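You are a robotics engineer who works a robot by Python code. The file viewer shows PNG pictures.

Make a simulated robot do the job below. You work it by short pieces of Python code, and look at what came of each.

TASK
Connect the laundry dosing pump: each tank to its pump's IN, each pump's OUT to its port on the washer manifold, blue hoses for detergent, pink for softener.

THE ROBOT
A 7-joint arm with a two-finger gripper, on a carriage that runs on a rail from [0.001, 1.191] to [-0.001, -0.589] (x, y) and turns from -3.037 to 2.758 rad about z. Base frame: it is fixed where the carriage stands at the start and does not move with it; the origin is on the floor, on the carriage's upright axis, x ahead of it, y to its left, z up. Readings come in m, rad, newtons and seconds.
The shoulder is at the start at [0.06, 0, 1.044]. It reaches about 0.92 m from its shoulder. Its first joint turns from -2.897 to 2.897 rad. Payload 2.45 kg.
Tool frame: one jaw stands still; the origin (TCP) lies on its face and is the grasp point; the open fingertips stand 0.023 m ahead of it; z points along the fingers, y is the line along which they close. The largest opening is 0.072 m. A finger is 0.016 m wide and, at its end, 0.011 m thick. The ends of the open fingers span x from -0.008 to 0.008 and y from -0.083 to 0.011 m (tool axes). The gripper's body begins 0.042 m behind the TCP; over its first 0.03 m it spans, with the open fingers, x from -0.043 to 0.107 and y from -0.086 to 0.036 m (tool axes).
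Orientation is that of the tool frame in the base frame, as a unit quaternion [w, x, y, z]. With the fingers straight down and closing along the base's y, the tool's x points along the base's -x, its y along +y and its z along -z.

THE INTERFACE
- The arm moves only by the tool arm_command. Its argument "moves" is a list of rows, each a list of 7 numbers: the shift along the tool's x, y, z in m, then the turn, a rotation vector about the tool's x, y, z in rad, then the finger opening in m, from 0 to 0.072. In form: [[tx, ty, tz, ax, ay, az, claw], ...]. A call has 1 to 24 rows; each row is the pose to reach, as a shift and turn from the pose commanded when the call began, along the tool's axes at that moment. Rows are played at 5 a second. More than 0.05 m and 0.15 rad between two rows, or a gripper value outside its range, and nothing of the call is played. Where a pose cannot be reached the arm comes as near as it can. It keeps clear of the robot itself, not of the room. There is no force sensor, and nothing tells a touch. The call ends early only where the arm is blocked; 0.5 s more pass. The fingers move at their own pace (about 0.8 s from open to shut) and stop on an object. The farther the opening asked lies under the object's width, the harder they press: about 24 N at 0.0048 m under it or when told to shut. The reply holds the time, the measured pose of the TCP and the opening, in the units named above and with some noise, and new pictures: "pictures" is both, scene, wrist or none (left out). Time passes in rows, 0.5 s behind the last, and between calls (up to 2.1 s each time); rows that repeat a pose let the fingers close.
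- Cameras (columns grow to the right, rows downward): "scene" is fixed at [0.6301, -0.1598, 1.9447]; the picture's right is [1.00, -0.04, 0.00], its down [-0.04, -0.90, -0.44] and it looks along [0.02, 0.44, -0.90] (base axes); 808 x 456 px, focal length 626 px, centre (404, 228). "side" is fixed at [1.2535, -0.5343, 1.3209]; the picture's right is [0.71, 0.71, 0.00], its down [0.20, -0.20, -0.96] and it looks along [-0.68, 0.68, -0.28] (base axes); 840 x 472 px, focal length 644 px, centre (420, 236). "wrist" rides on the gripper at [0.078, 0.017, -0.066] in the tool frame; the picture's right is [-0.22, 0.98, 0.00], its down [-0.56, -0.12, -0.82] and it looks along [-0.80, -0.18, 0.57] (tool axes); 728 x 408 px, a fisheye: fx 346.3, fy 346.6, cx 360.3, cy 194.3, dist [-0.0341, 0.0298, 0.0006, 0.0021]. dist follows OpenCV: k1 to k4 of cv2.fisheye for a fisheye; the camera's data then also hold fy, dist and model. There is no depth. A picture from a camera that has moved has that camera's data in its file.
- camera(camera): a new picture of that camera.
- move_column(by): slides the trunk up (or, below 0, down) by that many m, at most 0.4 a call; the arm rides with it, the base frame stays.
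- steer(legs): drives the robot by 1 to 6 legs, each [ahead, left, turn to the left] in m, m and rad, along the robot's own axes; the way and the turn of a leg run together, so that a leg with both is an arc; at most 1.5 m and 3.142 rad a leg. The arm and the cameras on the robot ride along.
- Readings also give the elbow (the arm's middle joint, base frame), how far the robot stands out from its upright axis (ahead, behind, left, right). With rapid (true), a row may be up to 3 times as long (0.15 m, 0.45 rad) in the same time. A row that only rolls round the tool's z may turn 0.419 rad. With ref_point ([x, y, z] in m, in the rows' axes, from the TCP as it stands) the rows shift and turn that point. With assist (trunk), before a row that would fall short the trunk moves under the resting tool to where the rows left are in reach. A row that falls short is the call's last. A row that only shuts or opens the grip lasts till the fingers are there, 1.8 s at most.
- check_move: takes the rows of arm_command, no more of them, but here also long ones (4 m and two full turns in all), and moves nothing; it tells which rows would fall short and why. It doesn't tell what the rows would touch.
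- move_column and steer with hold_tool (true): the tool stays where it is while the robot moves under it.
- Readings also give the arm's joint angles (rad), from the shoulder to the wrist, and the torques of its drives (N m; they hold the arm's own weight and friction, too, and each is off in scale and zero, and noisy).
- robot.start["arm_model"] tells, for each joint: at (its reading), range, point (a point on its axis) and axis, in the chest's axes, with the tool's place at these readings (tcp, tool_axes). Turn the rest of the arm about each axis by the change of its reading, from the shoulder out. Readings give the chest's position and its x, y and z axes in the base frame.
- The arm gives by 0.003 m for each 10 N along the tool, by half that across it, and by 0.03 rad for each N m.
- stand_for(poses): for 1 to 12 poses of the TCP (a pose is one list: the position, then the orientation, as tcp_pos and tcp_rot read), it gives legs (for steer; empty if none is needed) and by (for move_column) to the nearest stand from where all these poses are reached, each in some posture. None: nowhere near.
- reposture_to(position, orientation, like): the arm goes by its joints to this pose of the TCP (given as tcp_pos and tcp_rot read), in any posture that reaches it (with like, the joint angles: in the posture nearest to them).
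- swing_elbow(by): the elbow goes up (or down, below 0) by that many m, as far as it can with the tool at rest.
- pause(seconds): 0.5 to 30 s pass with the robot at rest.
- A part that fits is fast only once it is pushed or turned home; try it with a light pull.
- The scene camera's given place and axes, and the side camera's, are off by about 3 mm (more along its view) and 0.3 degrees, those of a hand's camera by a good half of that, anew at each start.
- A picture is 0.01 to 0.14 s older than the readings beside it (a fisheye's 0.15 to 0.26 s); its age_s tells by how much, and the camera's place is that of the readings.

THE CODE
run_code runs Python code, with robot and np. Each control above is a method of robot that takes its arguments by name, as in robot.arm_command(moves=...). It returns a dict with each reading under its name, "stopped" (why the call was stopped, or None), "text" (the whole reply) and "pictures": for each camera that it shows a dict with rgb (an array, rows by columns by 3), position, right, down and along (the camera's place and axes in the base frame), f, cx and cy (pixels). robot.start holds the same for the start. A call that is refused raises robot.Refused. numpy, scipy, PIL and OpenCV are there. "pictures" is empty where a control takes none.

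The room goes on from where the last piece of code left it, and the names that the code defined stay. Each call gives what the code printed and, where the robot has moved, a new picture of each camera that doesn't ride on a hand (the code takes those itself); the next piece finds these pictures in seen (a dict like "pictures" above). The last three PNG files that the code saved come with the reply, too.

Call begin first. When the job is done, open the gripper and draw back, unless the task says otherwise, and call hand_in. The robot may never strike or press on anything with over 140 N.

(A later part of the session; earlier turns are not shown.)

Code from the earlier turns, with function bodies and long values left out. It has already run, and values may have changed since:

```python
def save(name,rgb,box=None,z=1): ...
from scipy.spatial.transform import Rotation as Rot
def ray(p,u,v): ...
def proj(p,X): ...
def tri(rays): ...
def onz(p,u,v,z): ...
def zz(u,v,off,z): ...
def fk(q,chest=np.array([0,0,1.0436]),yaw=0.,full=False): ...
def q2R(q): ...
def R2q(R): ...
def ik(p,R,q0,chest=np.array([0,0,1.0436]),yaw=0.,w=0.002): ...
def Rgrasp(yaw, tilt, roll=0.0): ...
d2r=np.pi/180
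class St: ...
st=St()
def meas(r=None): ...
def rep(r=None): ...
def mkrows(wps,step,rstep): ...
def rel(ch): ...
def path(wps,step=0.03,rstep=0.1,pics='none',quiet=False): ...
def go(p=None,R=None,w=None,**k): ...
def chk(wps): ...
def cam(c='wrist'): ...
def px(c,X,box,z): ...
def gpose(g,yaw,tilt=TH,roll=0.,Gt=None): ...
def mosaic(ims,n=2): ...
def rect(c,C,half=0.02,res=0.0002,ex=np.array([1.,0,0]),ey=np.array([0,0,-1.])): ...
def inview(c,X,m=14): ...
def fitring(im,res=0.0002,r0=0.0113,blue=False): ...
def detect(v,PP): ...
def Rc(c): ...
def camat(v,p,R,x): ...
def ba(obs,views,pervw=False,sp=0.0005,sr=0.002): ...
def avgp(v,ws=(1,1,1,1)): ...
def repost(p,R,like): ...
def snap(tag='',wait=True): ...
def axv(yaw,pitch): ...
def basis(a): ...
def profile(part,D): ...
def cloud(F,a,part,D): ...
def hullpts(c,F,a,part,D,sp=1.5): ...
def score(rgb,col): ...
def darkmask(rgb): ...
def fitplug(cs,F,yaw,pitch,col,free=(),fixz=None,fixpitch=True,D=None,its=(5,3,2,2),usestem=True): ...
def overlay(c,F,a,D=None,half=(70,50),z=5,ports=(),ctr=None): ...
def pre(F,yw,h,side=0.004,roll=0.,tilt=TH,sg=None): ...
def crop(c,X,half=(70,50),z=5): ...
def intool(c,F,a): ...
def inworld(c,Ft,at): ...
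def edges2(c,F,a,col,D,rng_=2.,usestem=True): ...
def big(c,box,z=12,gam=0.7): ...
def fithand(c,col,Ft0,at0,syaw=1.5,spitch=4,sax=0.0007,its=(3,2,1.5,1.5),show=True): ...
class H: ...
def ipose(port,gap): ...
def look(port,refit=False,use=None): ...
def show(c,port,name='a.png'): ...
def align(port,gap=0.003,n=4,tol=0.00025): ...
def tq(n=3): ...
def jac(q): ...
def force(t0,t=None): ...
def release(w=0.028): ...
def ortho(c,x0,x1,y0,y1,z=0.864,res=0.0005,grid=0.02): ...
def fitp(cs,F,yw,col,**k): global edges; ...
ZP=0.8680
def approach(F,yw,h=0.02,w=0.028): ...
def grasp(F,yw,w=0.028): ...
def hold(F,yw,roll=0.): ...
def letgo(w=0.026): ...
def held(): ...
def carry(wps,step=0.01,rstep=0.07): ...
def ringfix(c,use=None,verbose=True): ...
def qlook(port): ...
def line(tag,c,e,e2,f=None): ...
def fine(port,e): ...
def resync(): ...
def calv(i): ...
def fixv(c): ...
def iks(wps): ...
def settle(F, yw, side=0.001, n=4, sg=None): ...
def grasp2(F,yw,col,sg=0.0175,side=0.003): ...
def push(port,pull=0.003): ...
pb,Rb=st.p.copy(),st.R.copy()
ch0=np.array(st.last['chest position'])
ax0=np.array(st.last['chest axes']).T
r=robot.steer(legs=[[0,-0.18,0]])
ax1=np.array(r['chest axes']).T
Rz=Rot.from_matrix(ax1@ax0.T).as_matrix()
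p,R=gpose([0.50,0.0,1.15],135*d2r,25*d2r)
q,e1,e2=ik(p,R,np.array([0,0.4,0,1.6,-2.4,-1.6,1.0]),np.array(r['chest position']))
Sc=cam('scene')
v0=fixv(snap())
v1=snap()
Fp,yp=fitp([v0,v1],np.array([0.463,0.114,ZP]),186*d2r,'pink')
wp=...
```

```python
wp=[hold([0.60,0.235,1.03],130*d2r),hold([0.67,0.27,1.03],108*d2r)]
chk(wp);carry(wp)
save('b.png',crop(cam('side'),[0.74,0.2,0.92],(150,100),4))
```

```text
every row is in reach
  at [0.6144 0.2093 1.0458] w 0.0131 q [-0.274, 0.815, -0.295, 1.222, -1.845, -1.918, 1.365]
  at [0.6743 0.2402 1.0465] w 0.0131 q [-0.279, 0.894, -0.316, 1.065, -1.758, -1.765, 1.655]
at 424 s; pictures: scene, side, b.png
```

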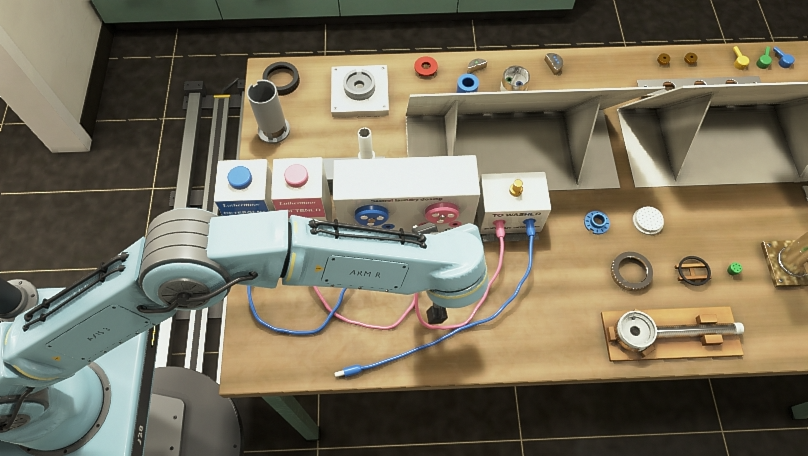

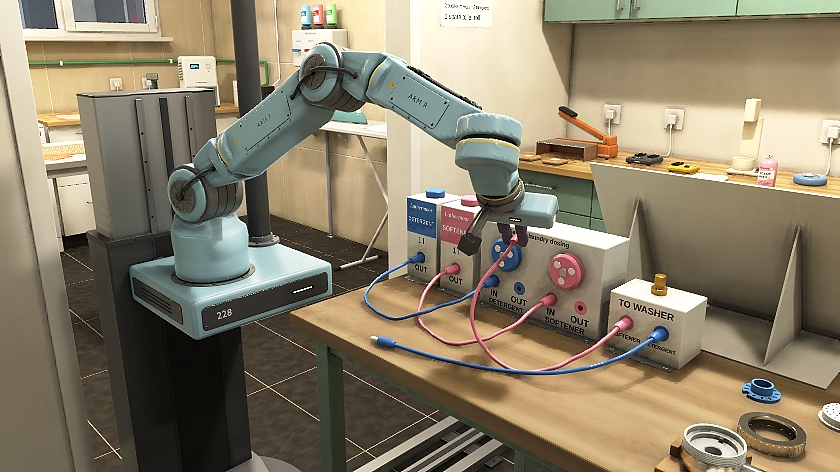

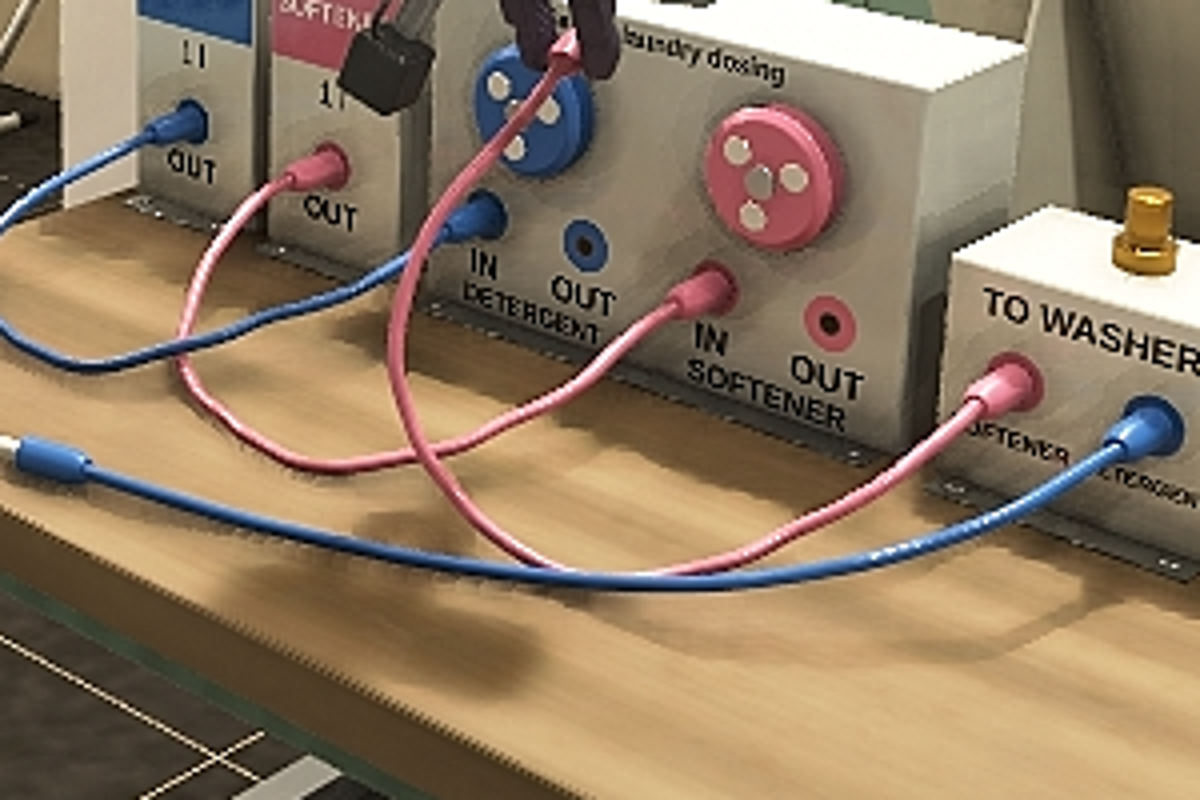

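```python
wp=[hold([0.735,0.295,1.02],92*d2r,-10*d2r),hold([0.745,0.298,0.965],90*d2r,-5*d2r)]
chk(wp);carry(wp)
save('b.png',crop(cam('side'),[0.74,0.2,0.92],(150,100),4))
```

```text
every row is in reach
  at [0.7274 0.2661 1.0355] w 0.0131 q [-0.353, 0.92, -0.412, 1.079, -1.716, -1.389, 1.58]
  at [0.7358 0.2684 0.9795] w 0.0131 q [-0.33, 1.033, -0.391, 1.002, -1.705, -1.407, 1.653]
at 427 s; pictures: scene, side, b.png
```

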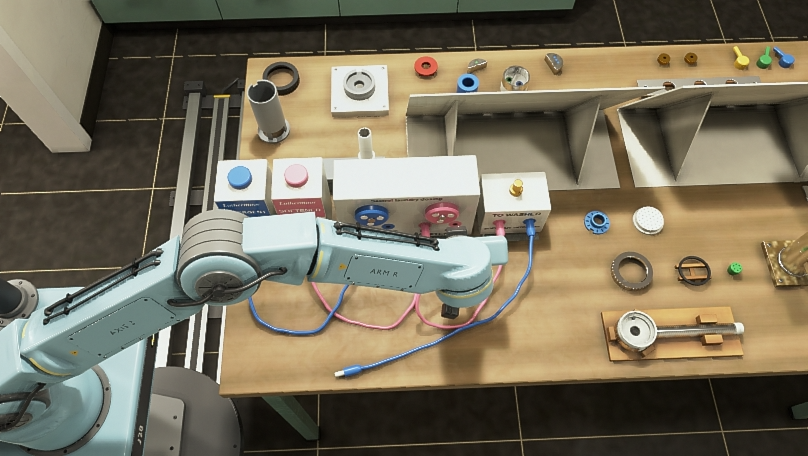

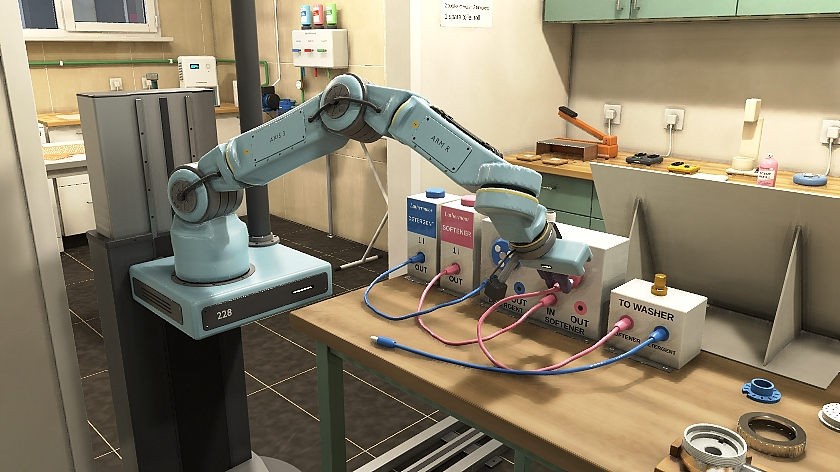

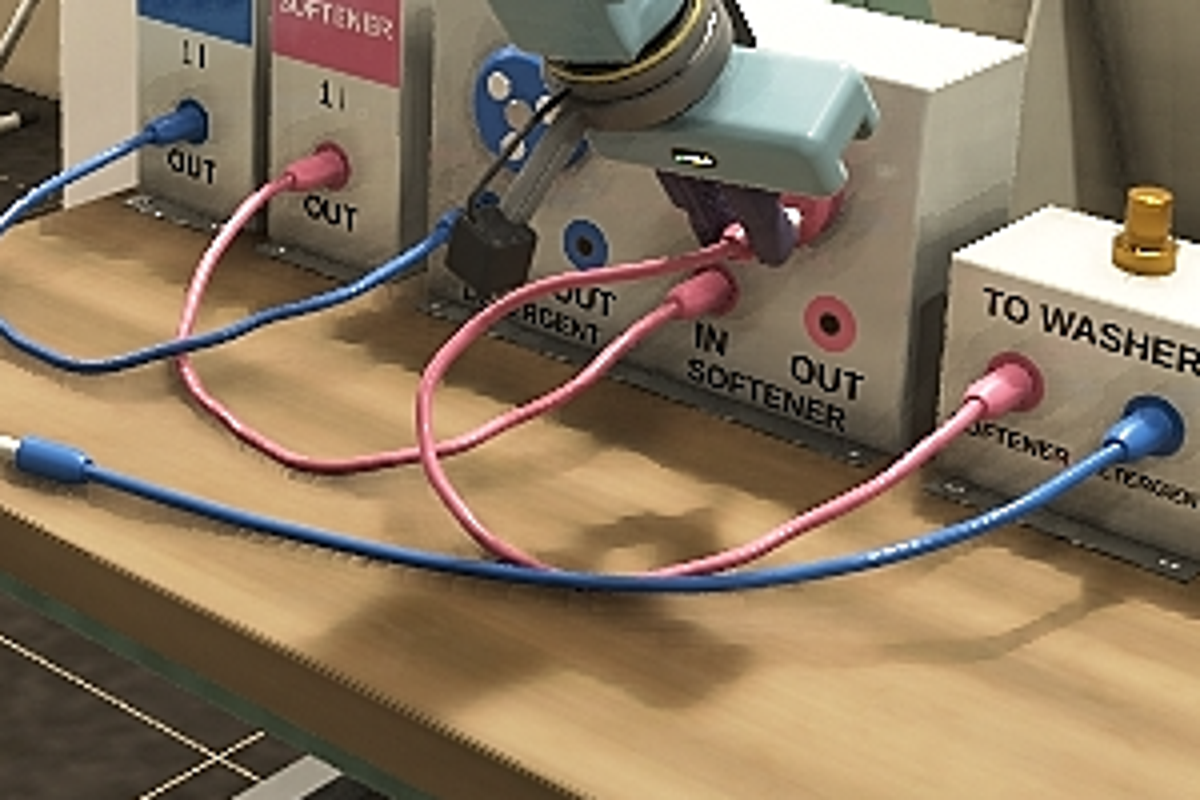

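```python
H.roll=0.
carry([hold([0.745,0.303,0.935],90*d2r,0),hold([0.745,0.305,0.912],90*d2r,0)],step=0.006)
c,e=look('SO');H.Ft,H.at=c['fit'];save('b.png',c['rgb'],None,2)
pf,Rf=ipose('SO',-0.0168);print('box corner at full depth',pf+Rf@np.array([-0.043,0.015,-0.0478]))
go(*ipose('SO',0.012),step=0.006,quiet=True);held();c,e=look('SO')
go(*ipose('SO',0.004),step=0.003,quiet=True);held();c,e=look('SO');show(c,'SO')
```

```text
at [0.7404 0.2738 0.9519] w 0.0131 q [-0.309, 1.115, -0.365, 0.901, -1.71, -1.482, 1.772]
  at [0.7401 0.2756 0.9286] w 0.0131 q [-0.316, 1.143, -0.367, 0.915, -1.702, -1.445, 1.728]
rings {'DI': 43, 'DO': 72, 'SI': 57, 'SO': 6, 'mS': 53, 'mD': 52} fix [0.38 0.85 0.12 0.09 0.95 1.17] mad 0.12
hand: G [ 0.   -5.98 18.65] F [-15.    -5.61  28.96] tip(canon) [  5.28  44.89 -14.99] dyaw 1.2 pitch 0.5 n 104 mad 0.25
tip-port mm [ -0.13 -23.29   2.01] refit [ -0.86 -23.23   2.75] axis [-0.004  1.    -0.013] lag [-0.1  1.   0.5] tq [1.25, -33.89, -2.22, -7.28, 0.6, 0.02, 0.06]
box corner at full depth [0.724  0.3261 0.9893]
rings {'DI': 37, 'DO': 72, 'SI': 49, 'SO': 11, 'mS': 54, 'mD': 44} fix [ 0.55  0.13 -0.1  -0.01 -0.08  1.06] mad 0.12
hand: G [ 0.   -5.91 18.58] F [-14.94  -5.49  28.77] tip(canon) [  5.12  44.73 -14.8 ] dyaw 1.3 pitch 0.7 n 95 mad 0.24
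tip-port mm [ -0.87 -11.97  -0.62] refit [ -1.04 -12.12  -0.43] axis [-0.005  1.    -0.001] lag [-0.6  0.  -0.6] tq [0.8, -33.95, -2.52, -7.35, 0.63, 0.06, 0.01]
rings {'DI': 45, 'DO': 72, 'SI': 48, 'SO': 13, 'mS': 55, 'mD': 43} fix [ 0.41  0.45  0.81  0.09 -0.54  1.22] mad 0.12
hand: G [ 0.   -5.99 18.71] F [-14.58  -5.8   28.93] tip(canon) [  5.62  44.53 -15.35] dyaw 0.6 pitch -0.0 n 108 mad 0.23
tip-port mm [-0.83 -3.91 -0.07] refit [-0.49 -4.28 -0.44] axis [-0.004  1.    -0.002] lag [-0.6  0.1  0. ] tq [0.78, -34.44, -2.53, -7.16, 0.65, 0.06, 0.01]
at 433 s; pictures: scene, side, b.png, a.png
```

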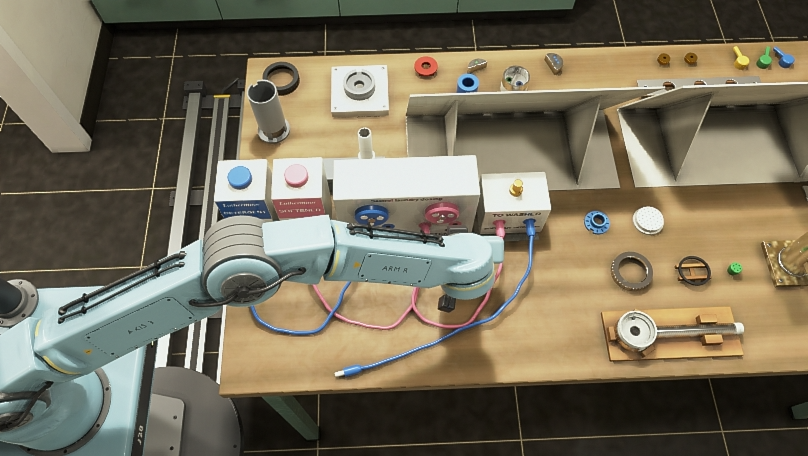

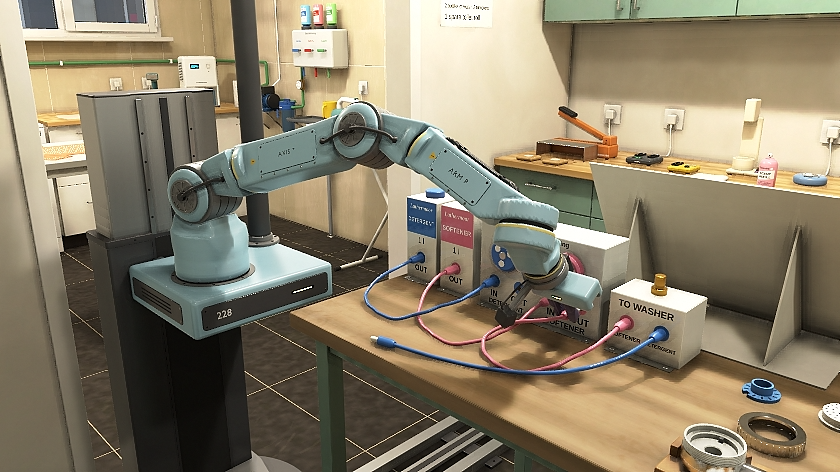

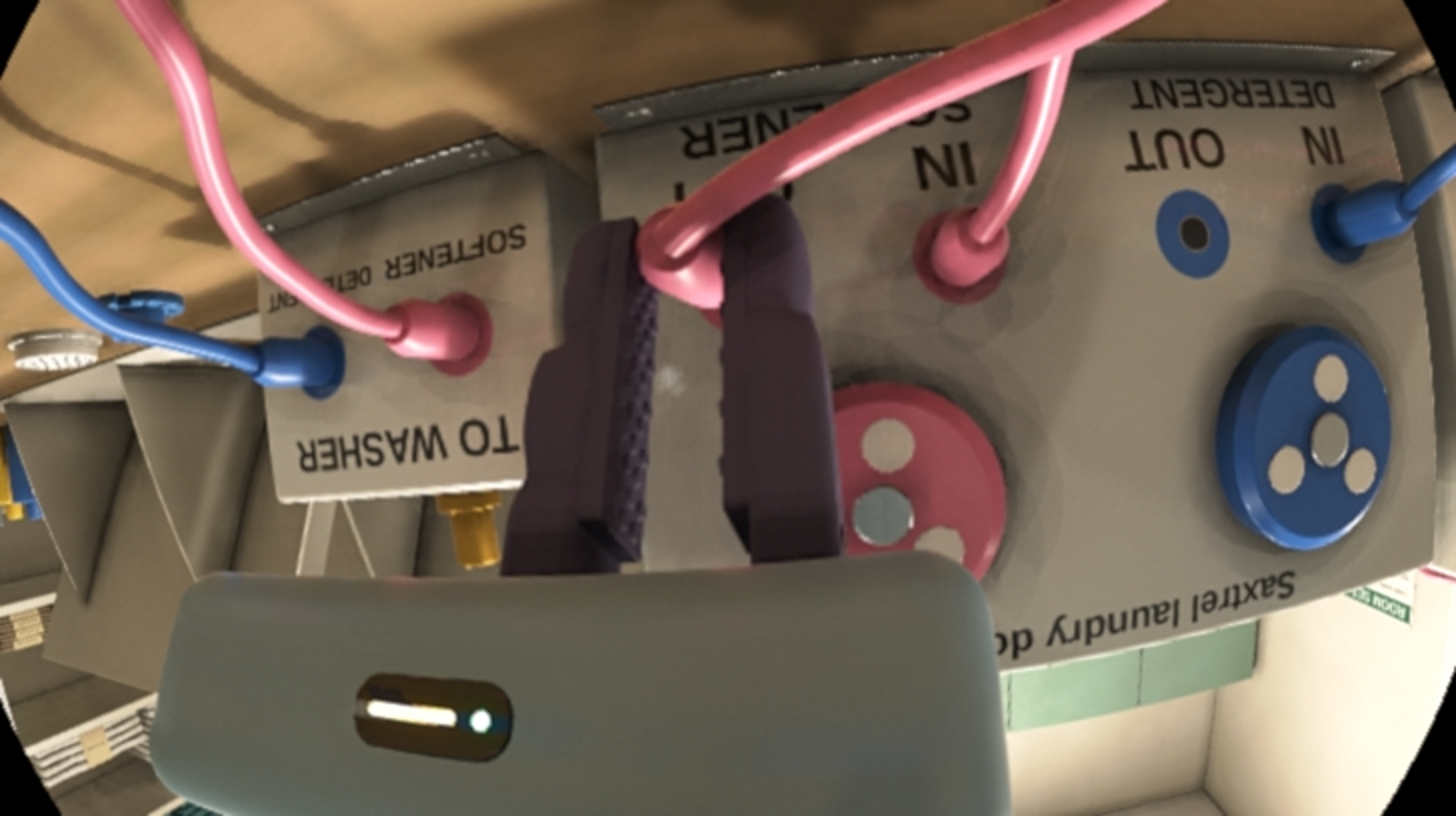

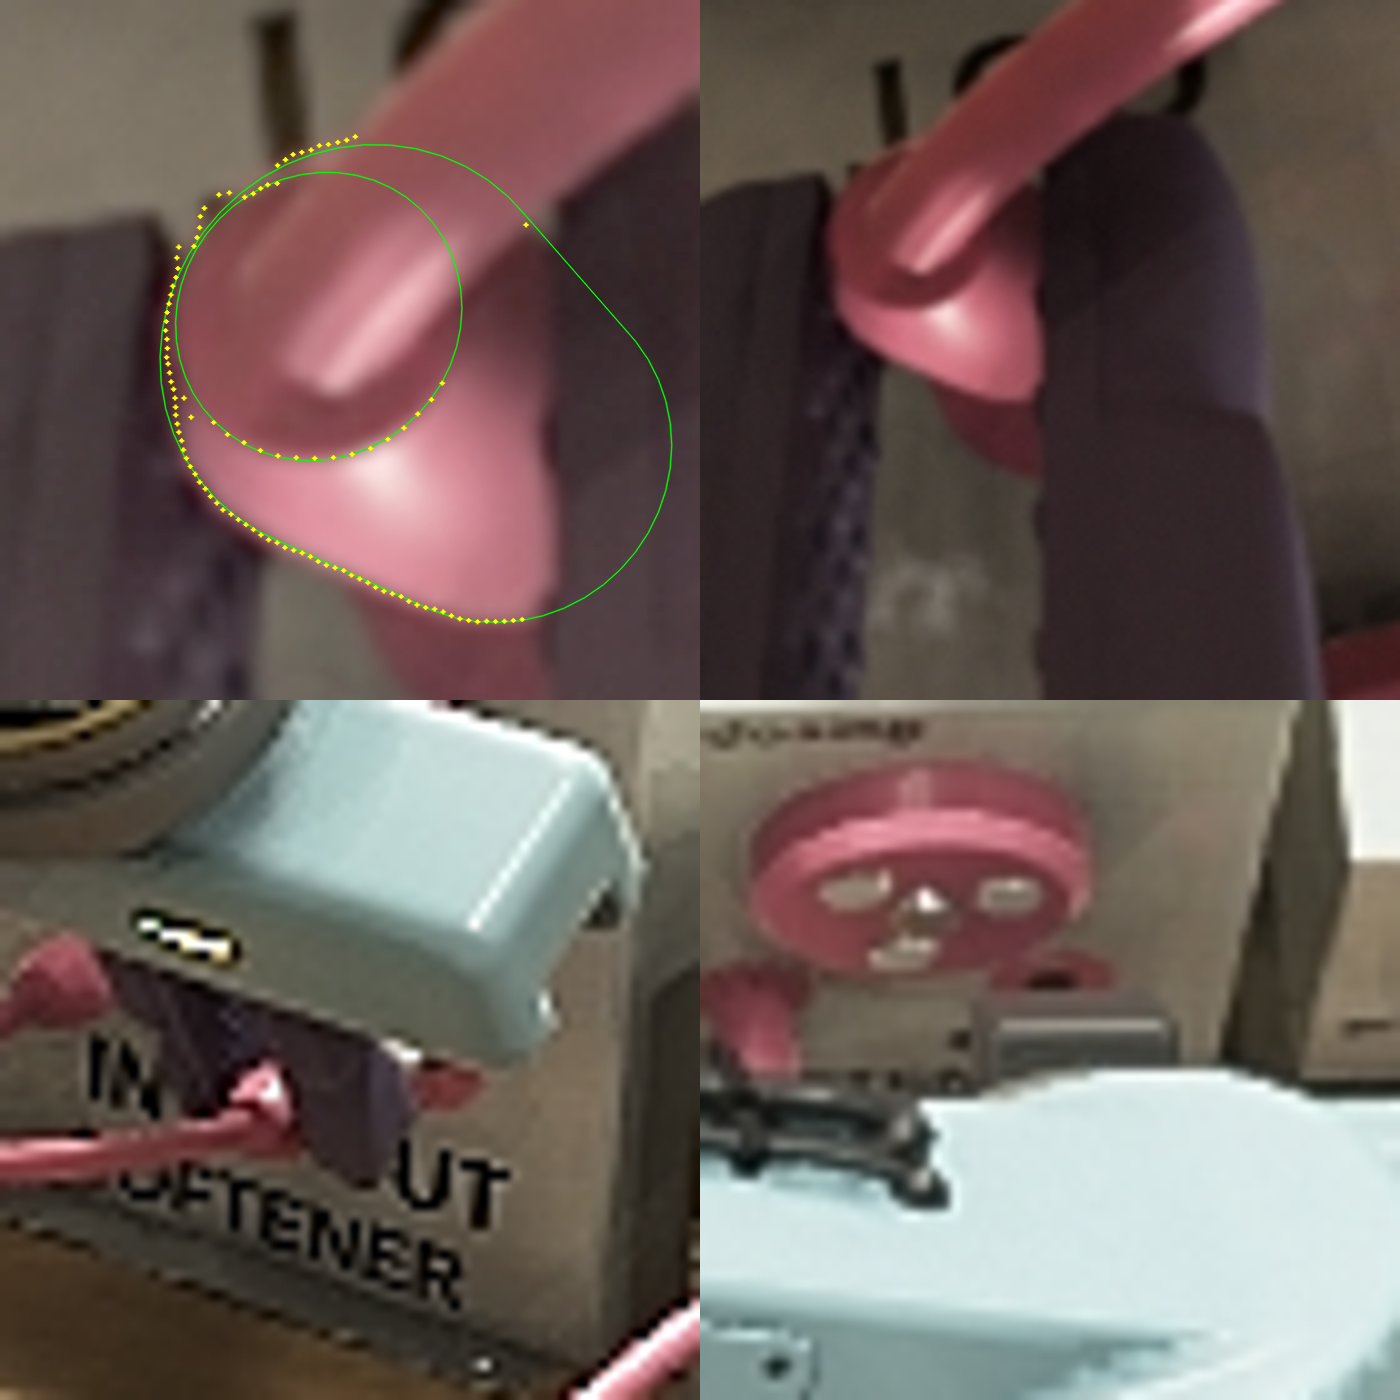

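```python
H.Ft,H.at=c['fit']
go(*ipose('SO',0.003),step=0.002,quiet=True);c,e,e2=qlook('SO');line('gap 3',c,e,e2)
c,e=fine('SO',(e+e2)/2)
c,ok=push('SO',0.004);print(ok);show(c,'SO')
```

```text
gap 3 tip [-0.55 -3.39 -1.25] refit [-0.73 -3.57 -1.17] ax [-0.006 -0.001] w 0.0131 
gap 2.0 tip [-0.54 -1.77  0.35] refit [-0.56 -2.22  0.42] ax [-0.001 -0.002] w 0.0131 
gap 1.5 tip [ 0.46 -1.88  0.21] refit [ 0.46 -2.19  0.26] ax [-0.    -0.002] w 0.0131 
d 5 tip [-0.21  4.13 -0.12] refit [-0.09  4.06  0.05] ax [-0.002  0.002] w 0.0131 F [ 2.1  1.8 -0.5]
d 10 tip [-0.31  8.75 -0.1 ] refit [-0.31  8.85  0.17] ax [-0.004  0.003] w 0.0131 F [0.6 2.4 0.6]
d 14 tip [-0.29 10.57 -0.09] refit [-0.19 10.92  0.13] ax [-0.005 -0.001] w 0.0131 F [3.1 6.8 2.4]
d 18 tip [-0.29 12.07 -0.1 ] refit [-0.34 12.41  0.19] ax [-0.004 -0.003] w 0.0131 F [ 2.  11.5  3. ]
d 20 tip [-0.3  16.06 -0.13] refit [-0.37 16.36  0.14] ax [-0.006 -0.002] w 0.0131 F [2.  8.7 2.9]
d 22 tip [-0.31 16.25 -0.14] refit [-0.16 16.59  0.03] ax [-0.003 -0.004] w 0.0131 F [ 4.1 11.8  2.8]
d 16.2 tip [-0.35 16.24 -0.08] refit [-0.24 16.62  0.14] ax [-0.003  0.003] w 0.0131 F [0.4 0.1 0.9]
d 12.2 tip [-0.36 16.22 -0.02] refit [-0.32 16.78  0.18] ax [-0.008  0.009] w 0.0131 F [ 1.1 -5.5 -0.1]
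d 16.2 tip [-0.33 16.2  -0.05] refit [-0.13 16.6   0.1 ] ax [-0.001  0.006] w 0.0131 F [ 1.6 -2.1  0.8]
True
at 450 s; pictures: scene, side, a.png
```

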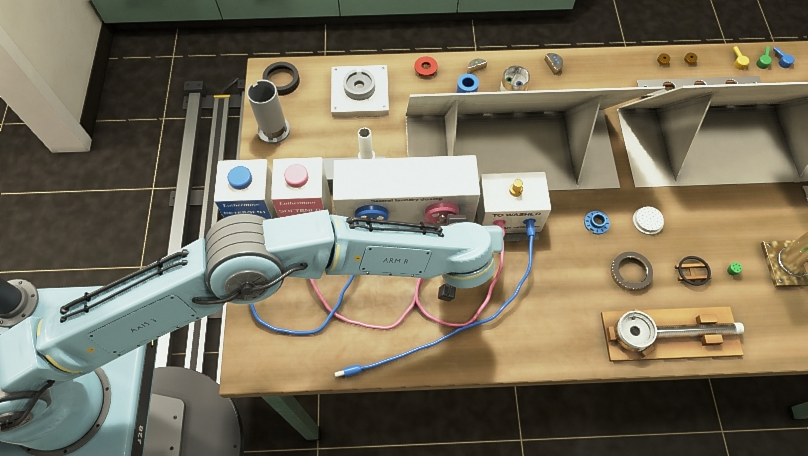

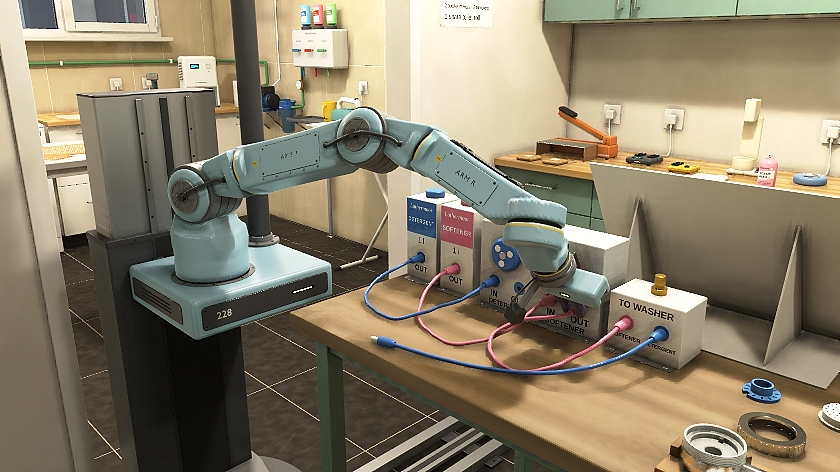

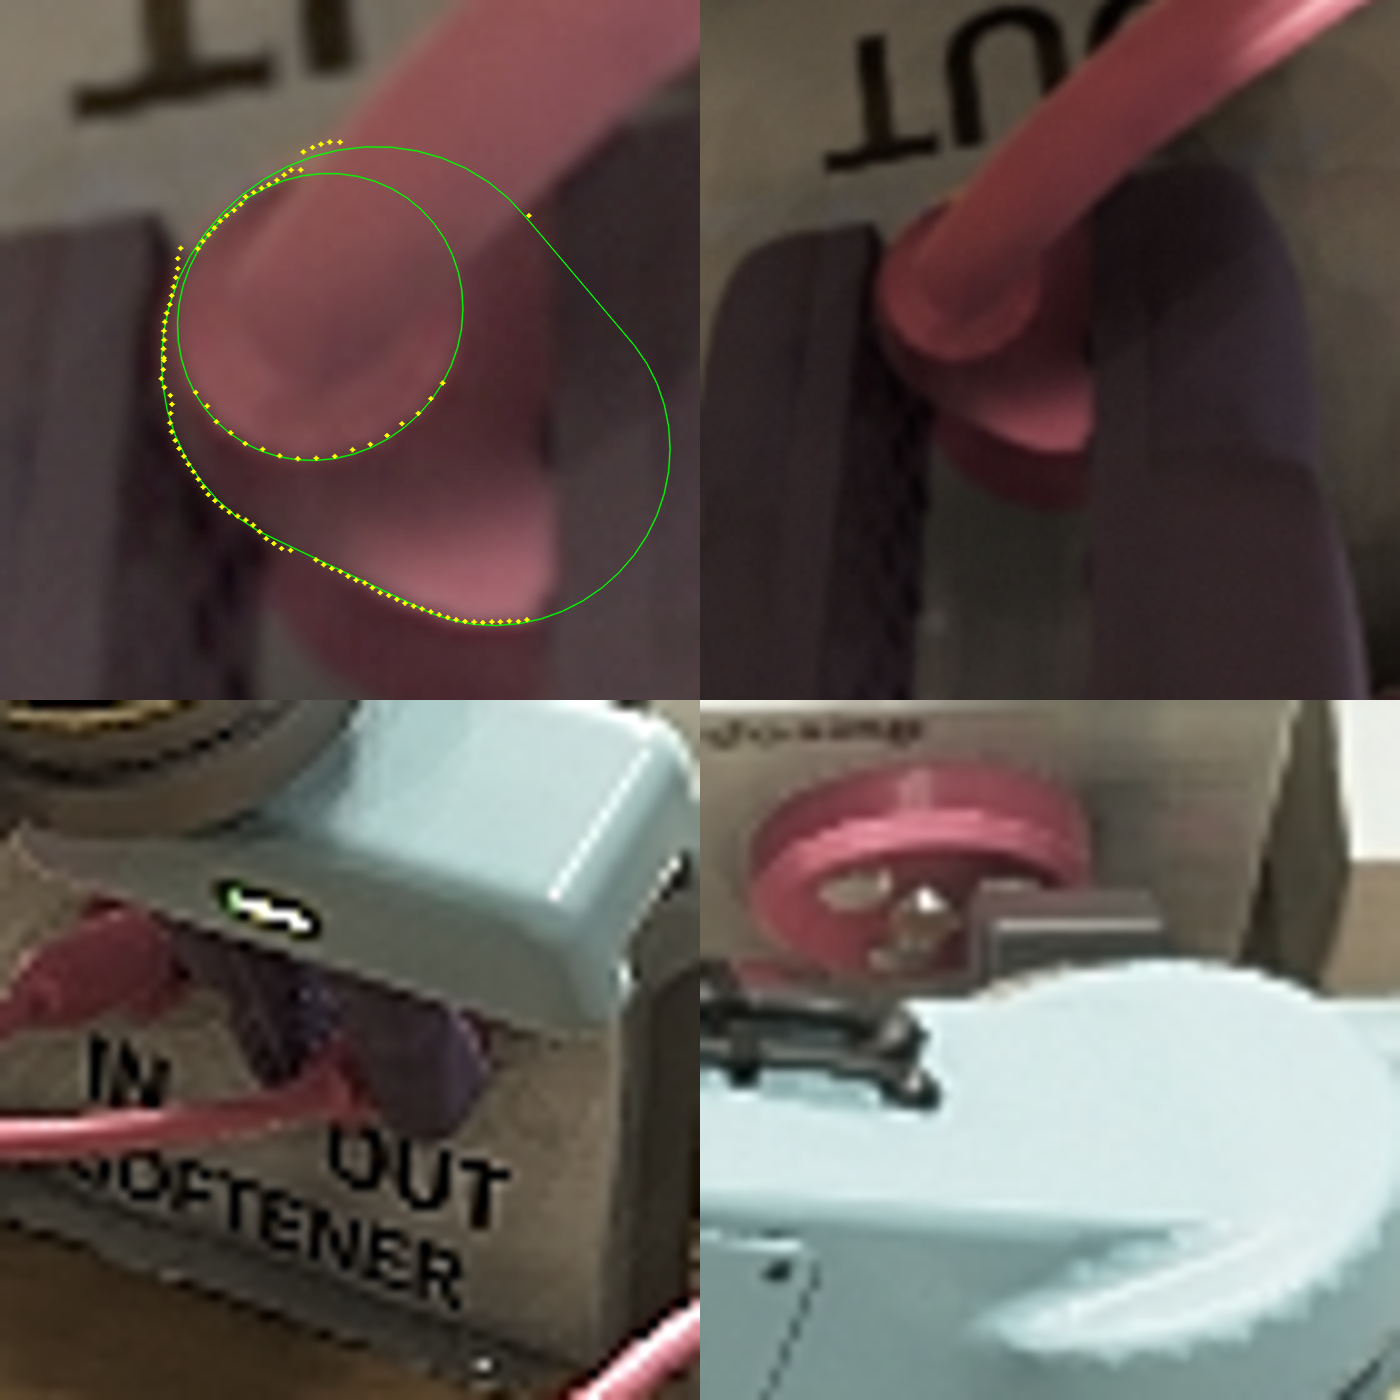

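```python
release()
go(*gpose([0.62,0.15,1.02],110*d2r,15*d2r),0.06)
go(*gpose([0.55,0.06,0.925],125*d2r,5*d2r),0.06)
v0=snap()
go(*gpose([0.571,0.084,0.912],192*d2r,15*d2r))
v1=snap()
Fb,yb=fitp([v0,v1],np.array([0.539,0.089,ZP]),193*d2r,'blue')
save('a.png',mosaic([overlay(v0,Fb,axv(yb,0)),overlay(v1,Fb,axv(yb,0))]))
save('b.png',crop(cam('side'),[0.72,0.2,0.90],(170,100),4))
wp=[(*pre(Fb,yb,0.05),None),(*pre(Fb,yb,0),None),hold(Fb+[0,0,0.03],yb),hold([0.555,0.13,0.95],175*d2r),hold([0.58,0.20,0.97],140*d2r),hold([0.61,0.27,0.96],105*d2r),hold([0.621,0.30,0.915],90*d2r,0),hold([0.621,0.355,0.91],90*d2r,0)]
chk(wp);iks(wp)
```

```text
t 453.5 tcp [0.7358 0.2604 0.9813] err mm [ 0.5 -0.9 -1.5] rot err [0.003 0.003 0.003] w 0.0287 q [-0.297, 1.061, -0.37, 0.927, -1.709, -1.522, 1.794] stopped None
t 455.1 tcp [0.6179 0.1421 1.0369] err mm [ 3.2 -0.5 -2.1] rot err [ 0.004 -0.002 -0.001] w 0.0605 q [-0.436, 0.723, -0.607, 1.457, -2.04, -1.491, 1.314] stopped None
t 456.6 tcp [0.5475 0.0523 0.945 ] err mm [ 2.7 -2.   0.4] rot err [ 0.002 -0.     0.003] w 0.0605 q [-0.431, 0.707, -0.66, 1.859, -2.224, -1.012, 0.644] stopped None
t 459.8 tcp [0.5777 0.0773 0.9319] err mm [ 0.2 -0.4  0.9] rot err [-0.001  0.002 -0.001] w 0.0605 q [-0.349, 0.817, -0.464, 1.588, -2.477, -1.276, -0.061] stopped None
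F [0.5364 0.0881 0.868 ] yaw 192.4 pitch -0.0 {} n [76, 50] mad 0.05
F [0.5366 0.0881 0.868 ] yaw 192.3 pitch -0.0 {} n [78, 49] mad 0.07
every row is in reach
[-0.33  0.94 -0.44  1.39 -2.39 -1.78  0.21] 0.0 0.0
[-0.33  1.02 -0.43  1.4  -2.4  -1.67  0.16] 0.0 0.0
[-0.34  0.97 -0.43  1.4  -2.39 -1.74  0.19] 0.0 0.0
[-0.3   0.93 -0.39  1.28 -2.16 -1.97  0.6 ] 0.0 0.0
[-0.28  0.87 -0.35  1.31 -1.91 -1.87  1.08] 0.0 0.0
[-0.4   0.82 -0.41  1.49 -1.74 -1.47  1.31] 0.0 0.0
[-0.48  0.86 -0.43  1.59 -1.63 -1.21  1.3 ] 0.0 0.0
[-0.55  0.89 -0.42  1.54 -1.62 -1.16  1.37] 0.0 0.0
at 460 s; pictures: scene, side, a.png, b.png
```

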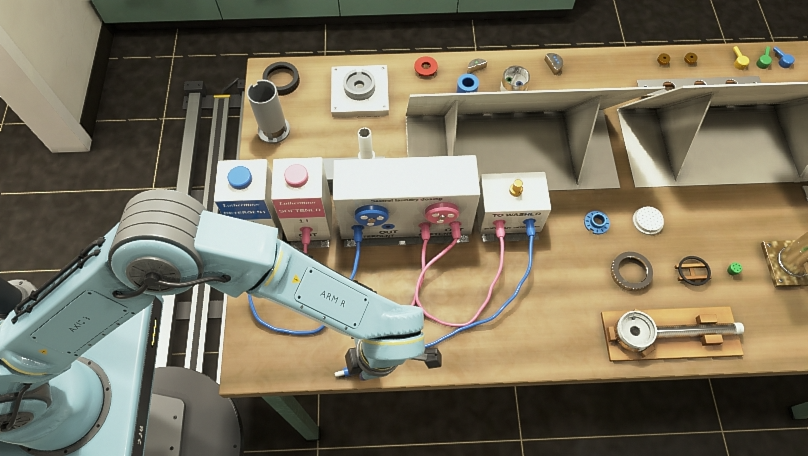

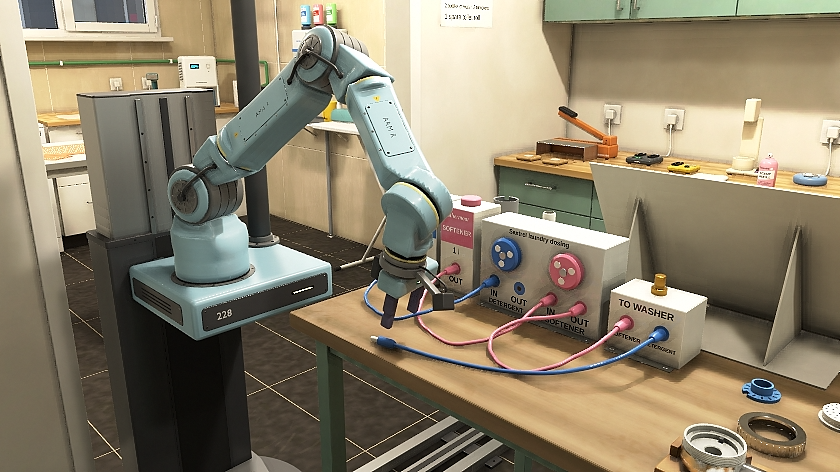

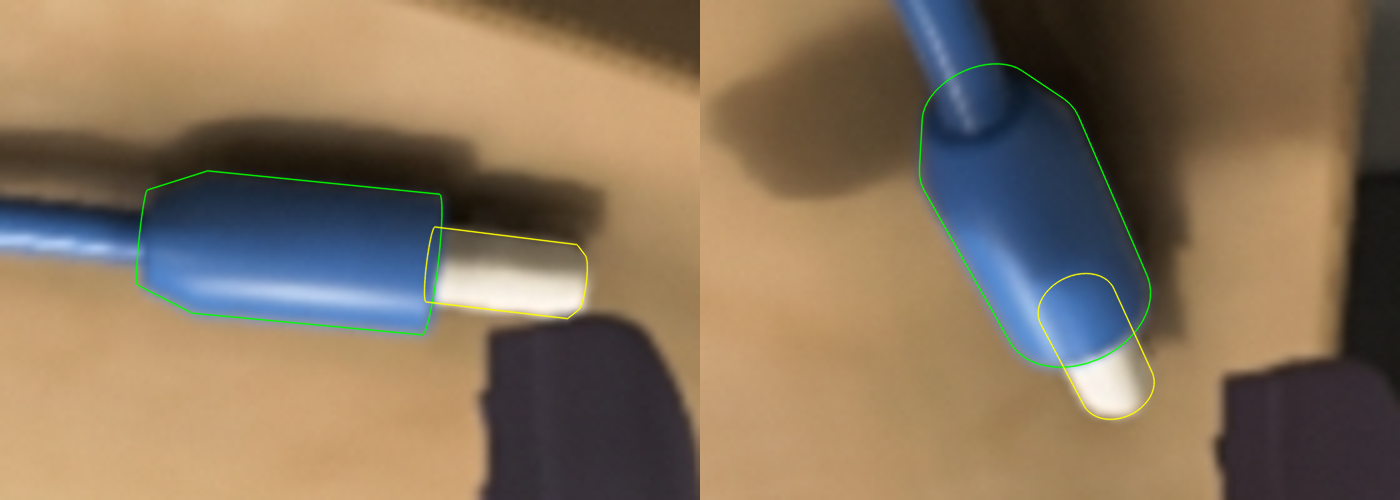

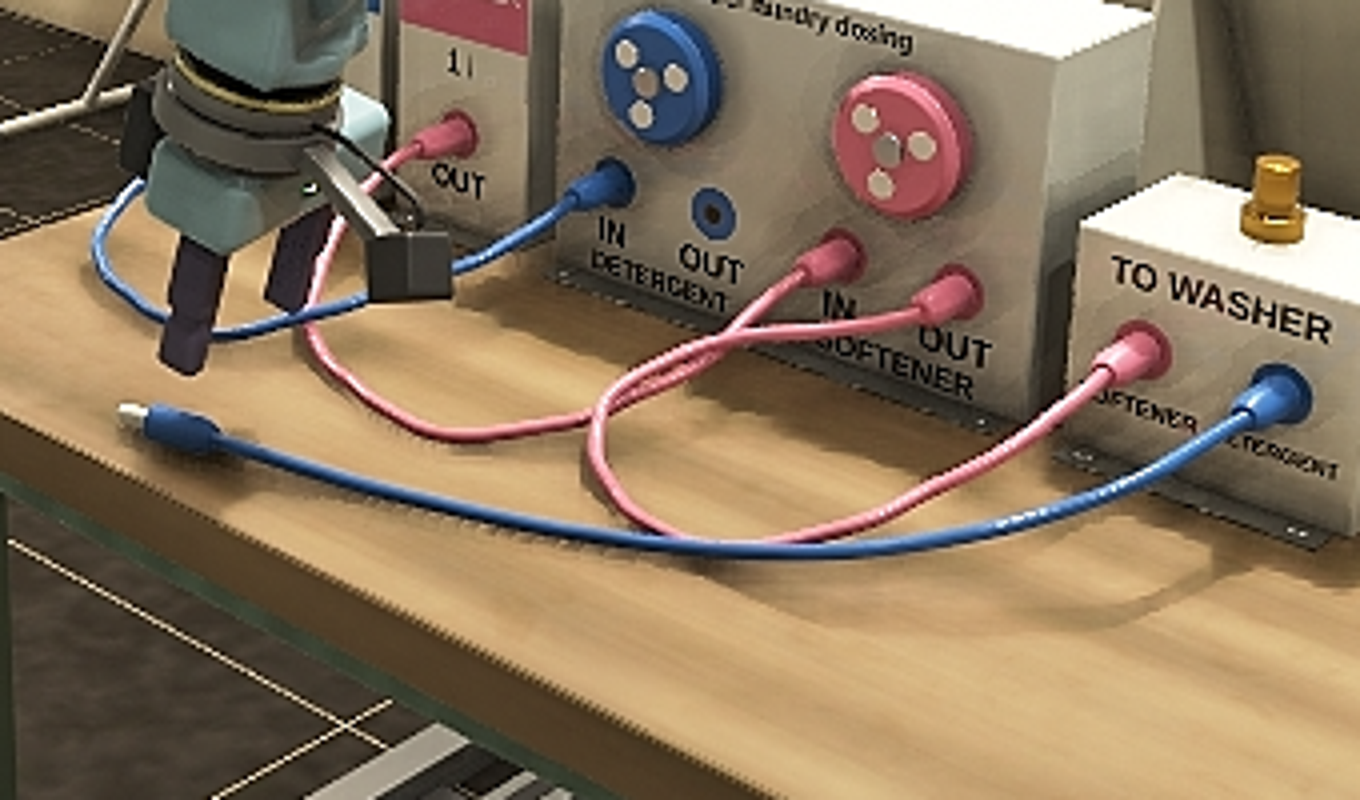

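```python
approach(Fb,yb);print(st.last['joint angles'],st.last['elbow'])
grasp2(Fb,yb,'blue')
carry([hold([0.56,0.125,0.96],175*d2r),hold([0.585,0.19,1.0],140*d2r),hold([0.61,0.26,1.0],105*d2r)])
save('b.png',crop(cam('side'),[0.72,0.2,0.92],(170,100),4))
```

```text
[-0.33, 0.988, -0.436, 1.398, -2.402, -1.709, 0.173] [0.4028, 0.1578, 1.2378]
no rings
hand: G [  0.   -10.24  20.38] F [-18.69  -9.87  33.22] tip(canon) [  9.6   50.36 -16.34] dyaw 0.9 pitch 0.5 n 119 mad 0.15
   by readings G [ 0.   -8.4  18.64] sg 17.1  by picture sg 22.7 tq [0.52, -28.77, -4.0, -4.58]
no rings
hand: G [-0.   -6.93 19.05] F [-11.44  -6.87  27.12] tip(canon) [  6.8   40.93 -15.72] dyaw 0.2 pitch -0.2 n 123 mad 0.13
   by readings G [ 0.   -6.47 18.65] sg 14.2  by picture sg 14.0 tq [1.03, -27.28, -4.15, -3.65]
no rings
hand: G [ 0.   -8.36 19.18] F [-12.63  -8.34  28.13] tip(canon) [  8.32  42.48 -15.89] dyaw 0.1 pitch -0.3 n 121 mad 0.12
   by readings G [ 0.   -7.81 19.3 ] sg 15.4  by picture sg 15.5 tq [0.33, -28.94, -4.69, -4.83]
no rings
hand: G [-0.   -8.65 19.31] F [-13.59  -8.64  28.93] tip(canon) [  8.62  43.73 -15.98] dyaw 0.0 pitch -0.3 n 113 mad 0.14
   by readings G [ 0.   -8.12 18.84] sg 16.9  by picture sg 16.7 tq [0.86, -29.3, -4.51, -4.76]
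t 470.1 tcp [0.5649 0.0864 0.8835] err mm [-1.7  0.  -0.6] rot err [-0.003 -0.002  0.001] w 0.0138 q [-0.335, 1.021, -0.435, 1.4, -2.402, -1.669, 0.155] stopped None
t 471.7 tcp [0.5651 0.0851 0.9114] err mm [-1.5 -1.3 -2.7] rot err [-0.003 -0.002  0.001] w 0.0138 q [-0.339, 0.976, -0.443, 1.4, -2.393, -1.726, 0.18] stopped None
hand: G [ 0.   -6.37 19.31] F [-13.59  -6.66  28.95] tip(canon) [  6.95  43.74 -16.02] dyaw -1.0 pitch -0.4 n 105 mad 0.18
  at [0.5891 0.1153 0.976 ] w 0.0138 q [-0.291, 0.934, -0.41, 1.243, -2.121, -2.03, 0.616]
  at [0.6009 0.1658 1.0159] w 0.0132 q [-0.278, 0.853, -0.389, 1.267, -1.85, -1.979, 1.136]
  at [0.6098 0.2294 1.0163] w 0.0132 q [-0.407, 0.766, -0.464, 1.475, -1.723, -1.566, 1.374]
at 479 s; pictures: scene, side, a.png, b.png
```

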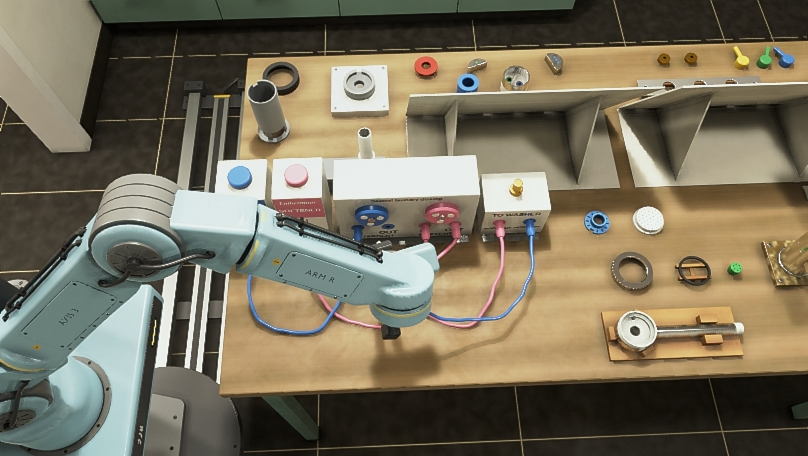

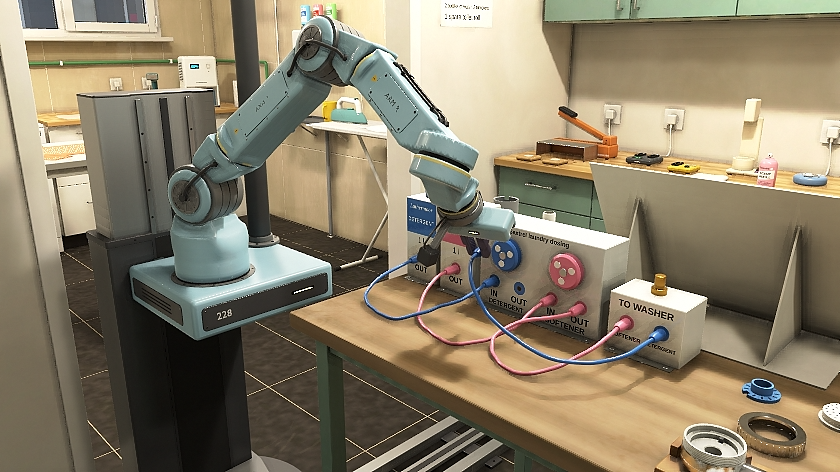

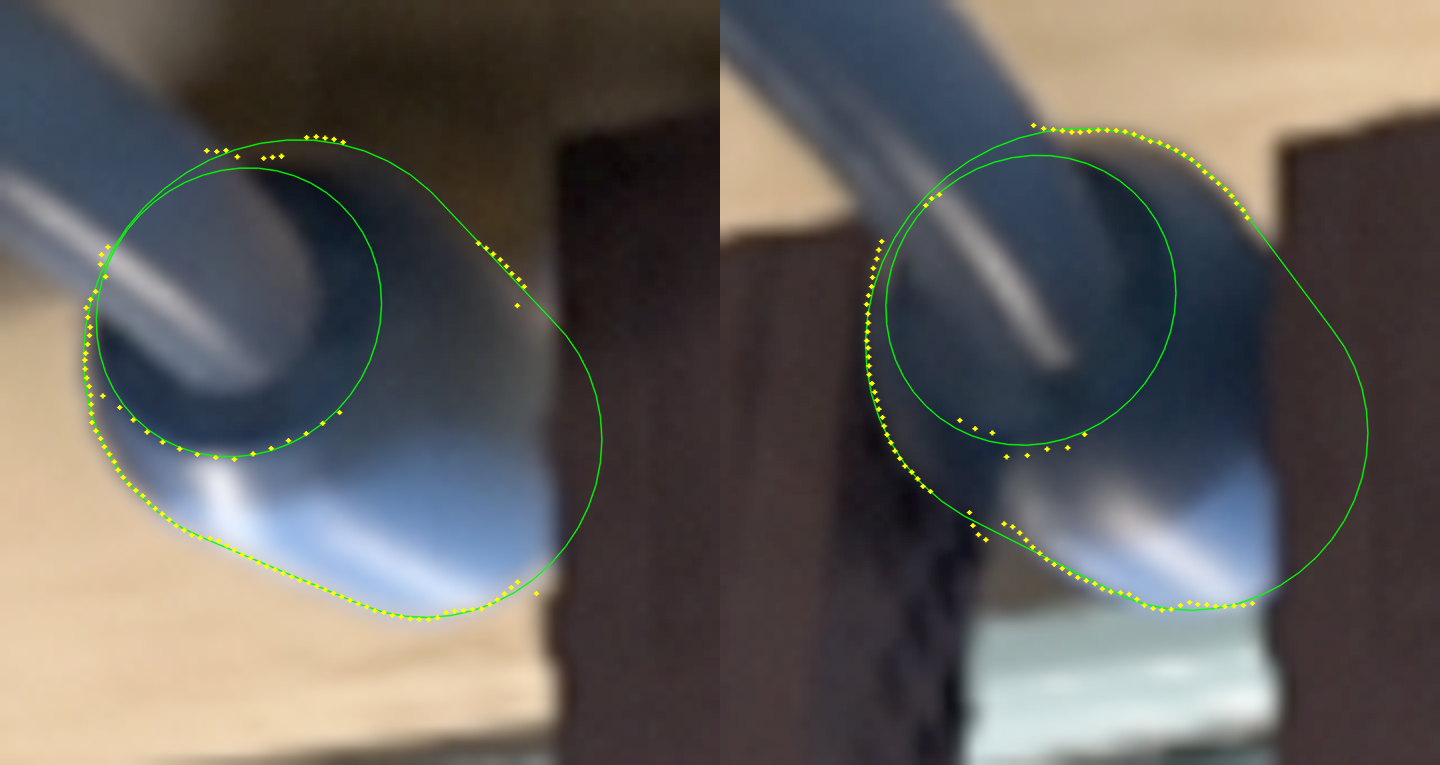

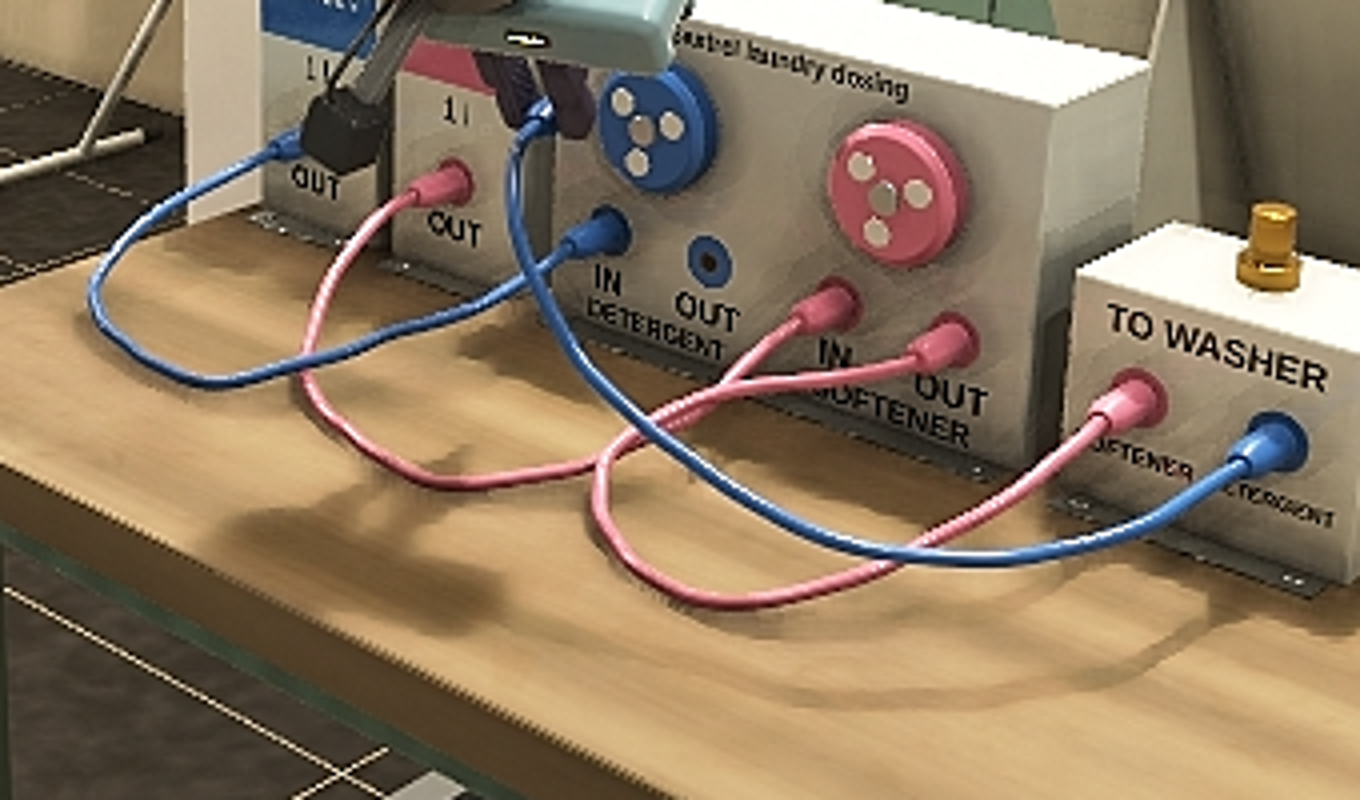

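```python
carry([hold([0.621,0.29,0.96],90*d2r,0),hold([0.621,0.30,0.912],90*d2r,0)],step=0.008)
c,e=look('DO');H.Ft,H.at=c['fit'];save('b.png',c['rgb'],None,2)
pf,Rf=ipose('DO',-0.0168);print('box corner at full depth',pf+Rf@np.array([-0.043,0.015,-0.0478]))
go(*ipose('DO',0.012),step=0.006,quiet=True);held();c,e=look('DO')
go(*ipose('DO',0.004),step=0.003,quiet=True);held();c,e=look('DO');show(c,'DO')
```

```text
at [0.6146 0.2613 0.9762] w 0.0132 q [-0.494, 0.792, -0.492, 1.587, -1.639, -1.299, 1.381]
  at [0.6129 0.2719 0.9278] w 0.0138 q [-0.497, 0.867, -0.464, 1.604, -1.59, -1.227, 1.281]
rings {'tS': 54, 'DI': 52, 'DO': 9, 'SI': 52, 'SO': 56} fix [0.39 0.47 0.19 0.1  0.08 0.22] mad 0.12
hand: G [-0.   -6.35 19.48] F [-13.7   -6.54  28.95] tip(canon) [  6.72  43.83 -15.76] dyaw -0.7 pitch 0.3 n 107 mad 0.15
tip-port mm [ -0.96 -29.     1.64] refit [ -1.18 -28.91   1.9 ] axis [ 0.019  1.    -0.005] lag [-1.2  0.3 -0.1] tq [0.64, -28.04, -3.99, -5.34, 0.47, -0.17, 0.04]
box corner at full depth [0.5998 0.3263 0.99  ]
rings {'tS': 55, 'DI': 53, 'DO': 13, 'SI': 53, 'SO': 56, 'mS': 57} fix [ 0.33  0.25  0.1   0.1  -0.03  0.61] mad 0.12
hand: G [ 0.   -6.39 19.5 ] F [-13.7   -6.6   28.98] tip(canon) [  6.79  43.85 -15.78] dyaw -0.7 pitch 0.3 n 102 mad 0.14
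tip-port mm [ -0.32 -11.99  -0.56] refit [ -0.26 -11.97  -0.58] axis [0.004 1.    0.006] lag [-0.5 -0.1 -0.8] tq [1.05, -28.75, -3.97, -5.48, 0.51, -0.17, 0.08]
rings {'tS': 54, 'DI': 50, 'DO': 15, 'SI': 53, 'SO': 51, 'mS': 57} fix [ 0.32  0.45  0.52  0.14 -0.38  0.43] mad 0.13
hand: G [ 0.   -6.4  19.49] F [-13.89  -6.54  29.06] tip(canon) [  6.66  44.04 -15.72] dyaw -0.5 pitch 0.4 n 116 mad 0.14
tip-port mm [-0.83 -4.77 -0.59] refit [-0.89 -4.55 -0.55] axis [0.004 1.    0.005] lag [-1.  -0.8 -0.8] tq [0.44, -28.22, -4.07, -5.78, 0.45, -0.13, 0.04]
at 486 s; pictures: scene, side, b.png, a.png
```

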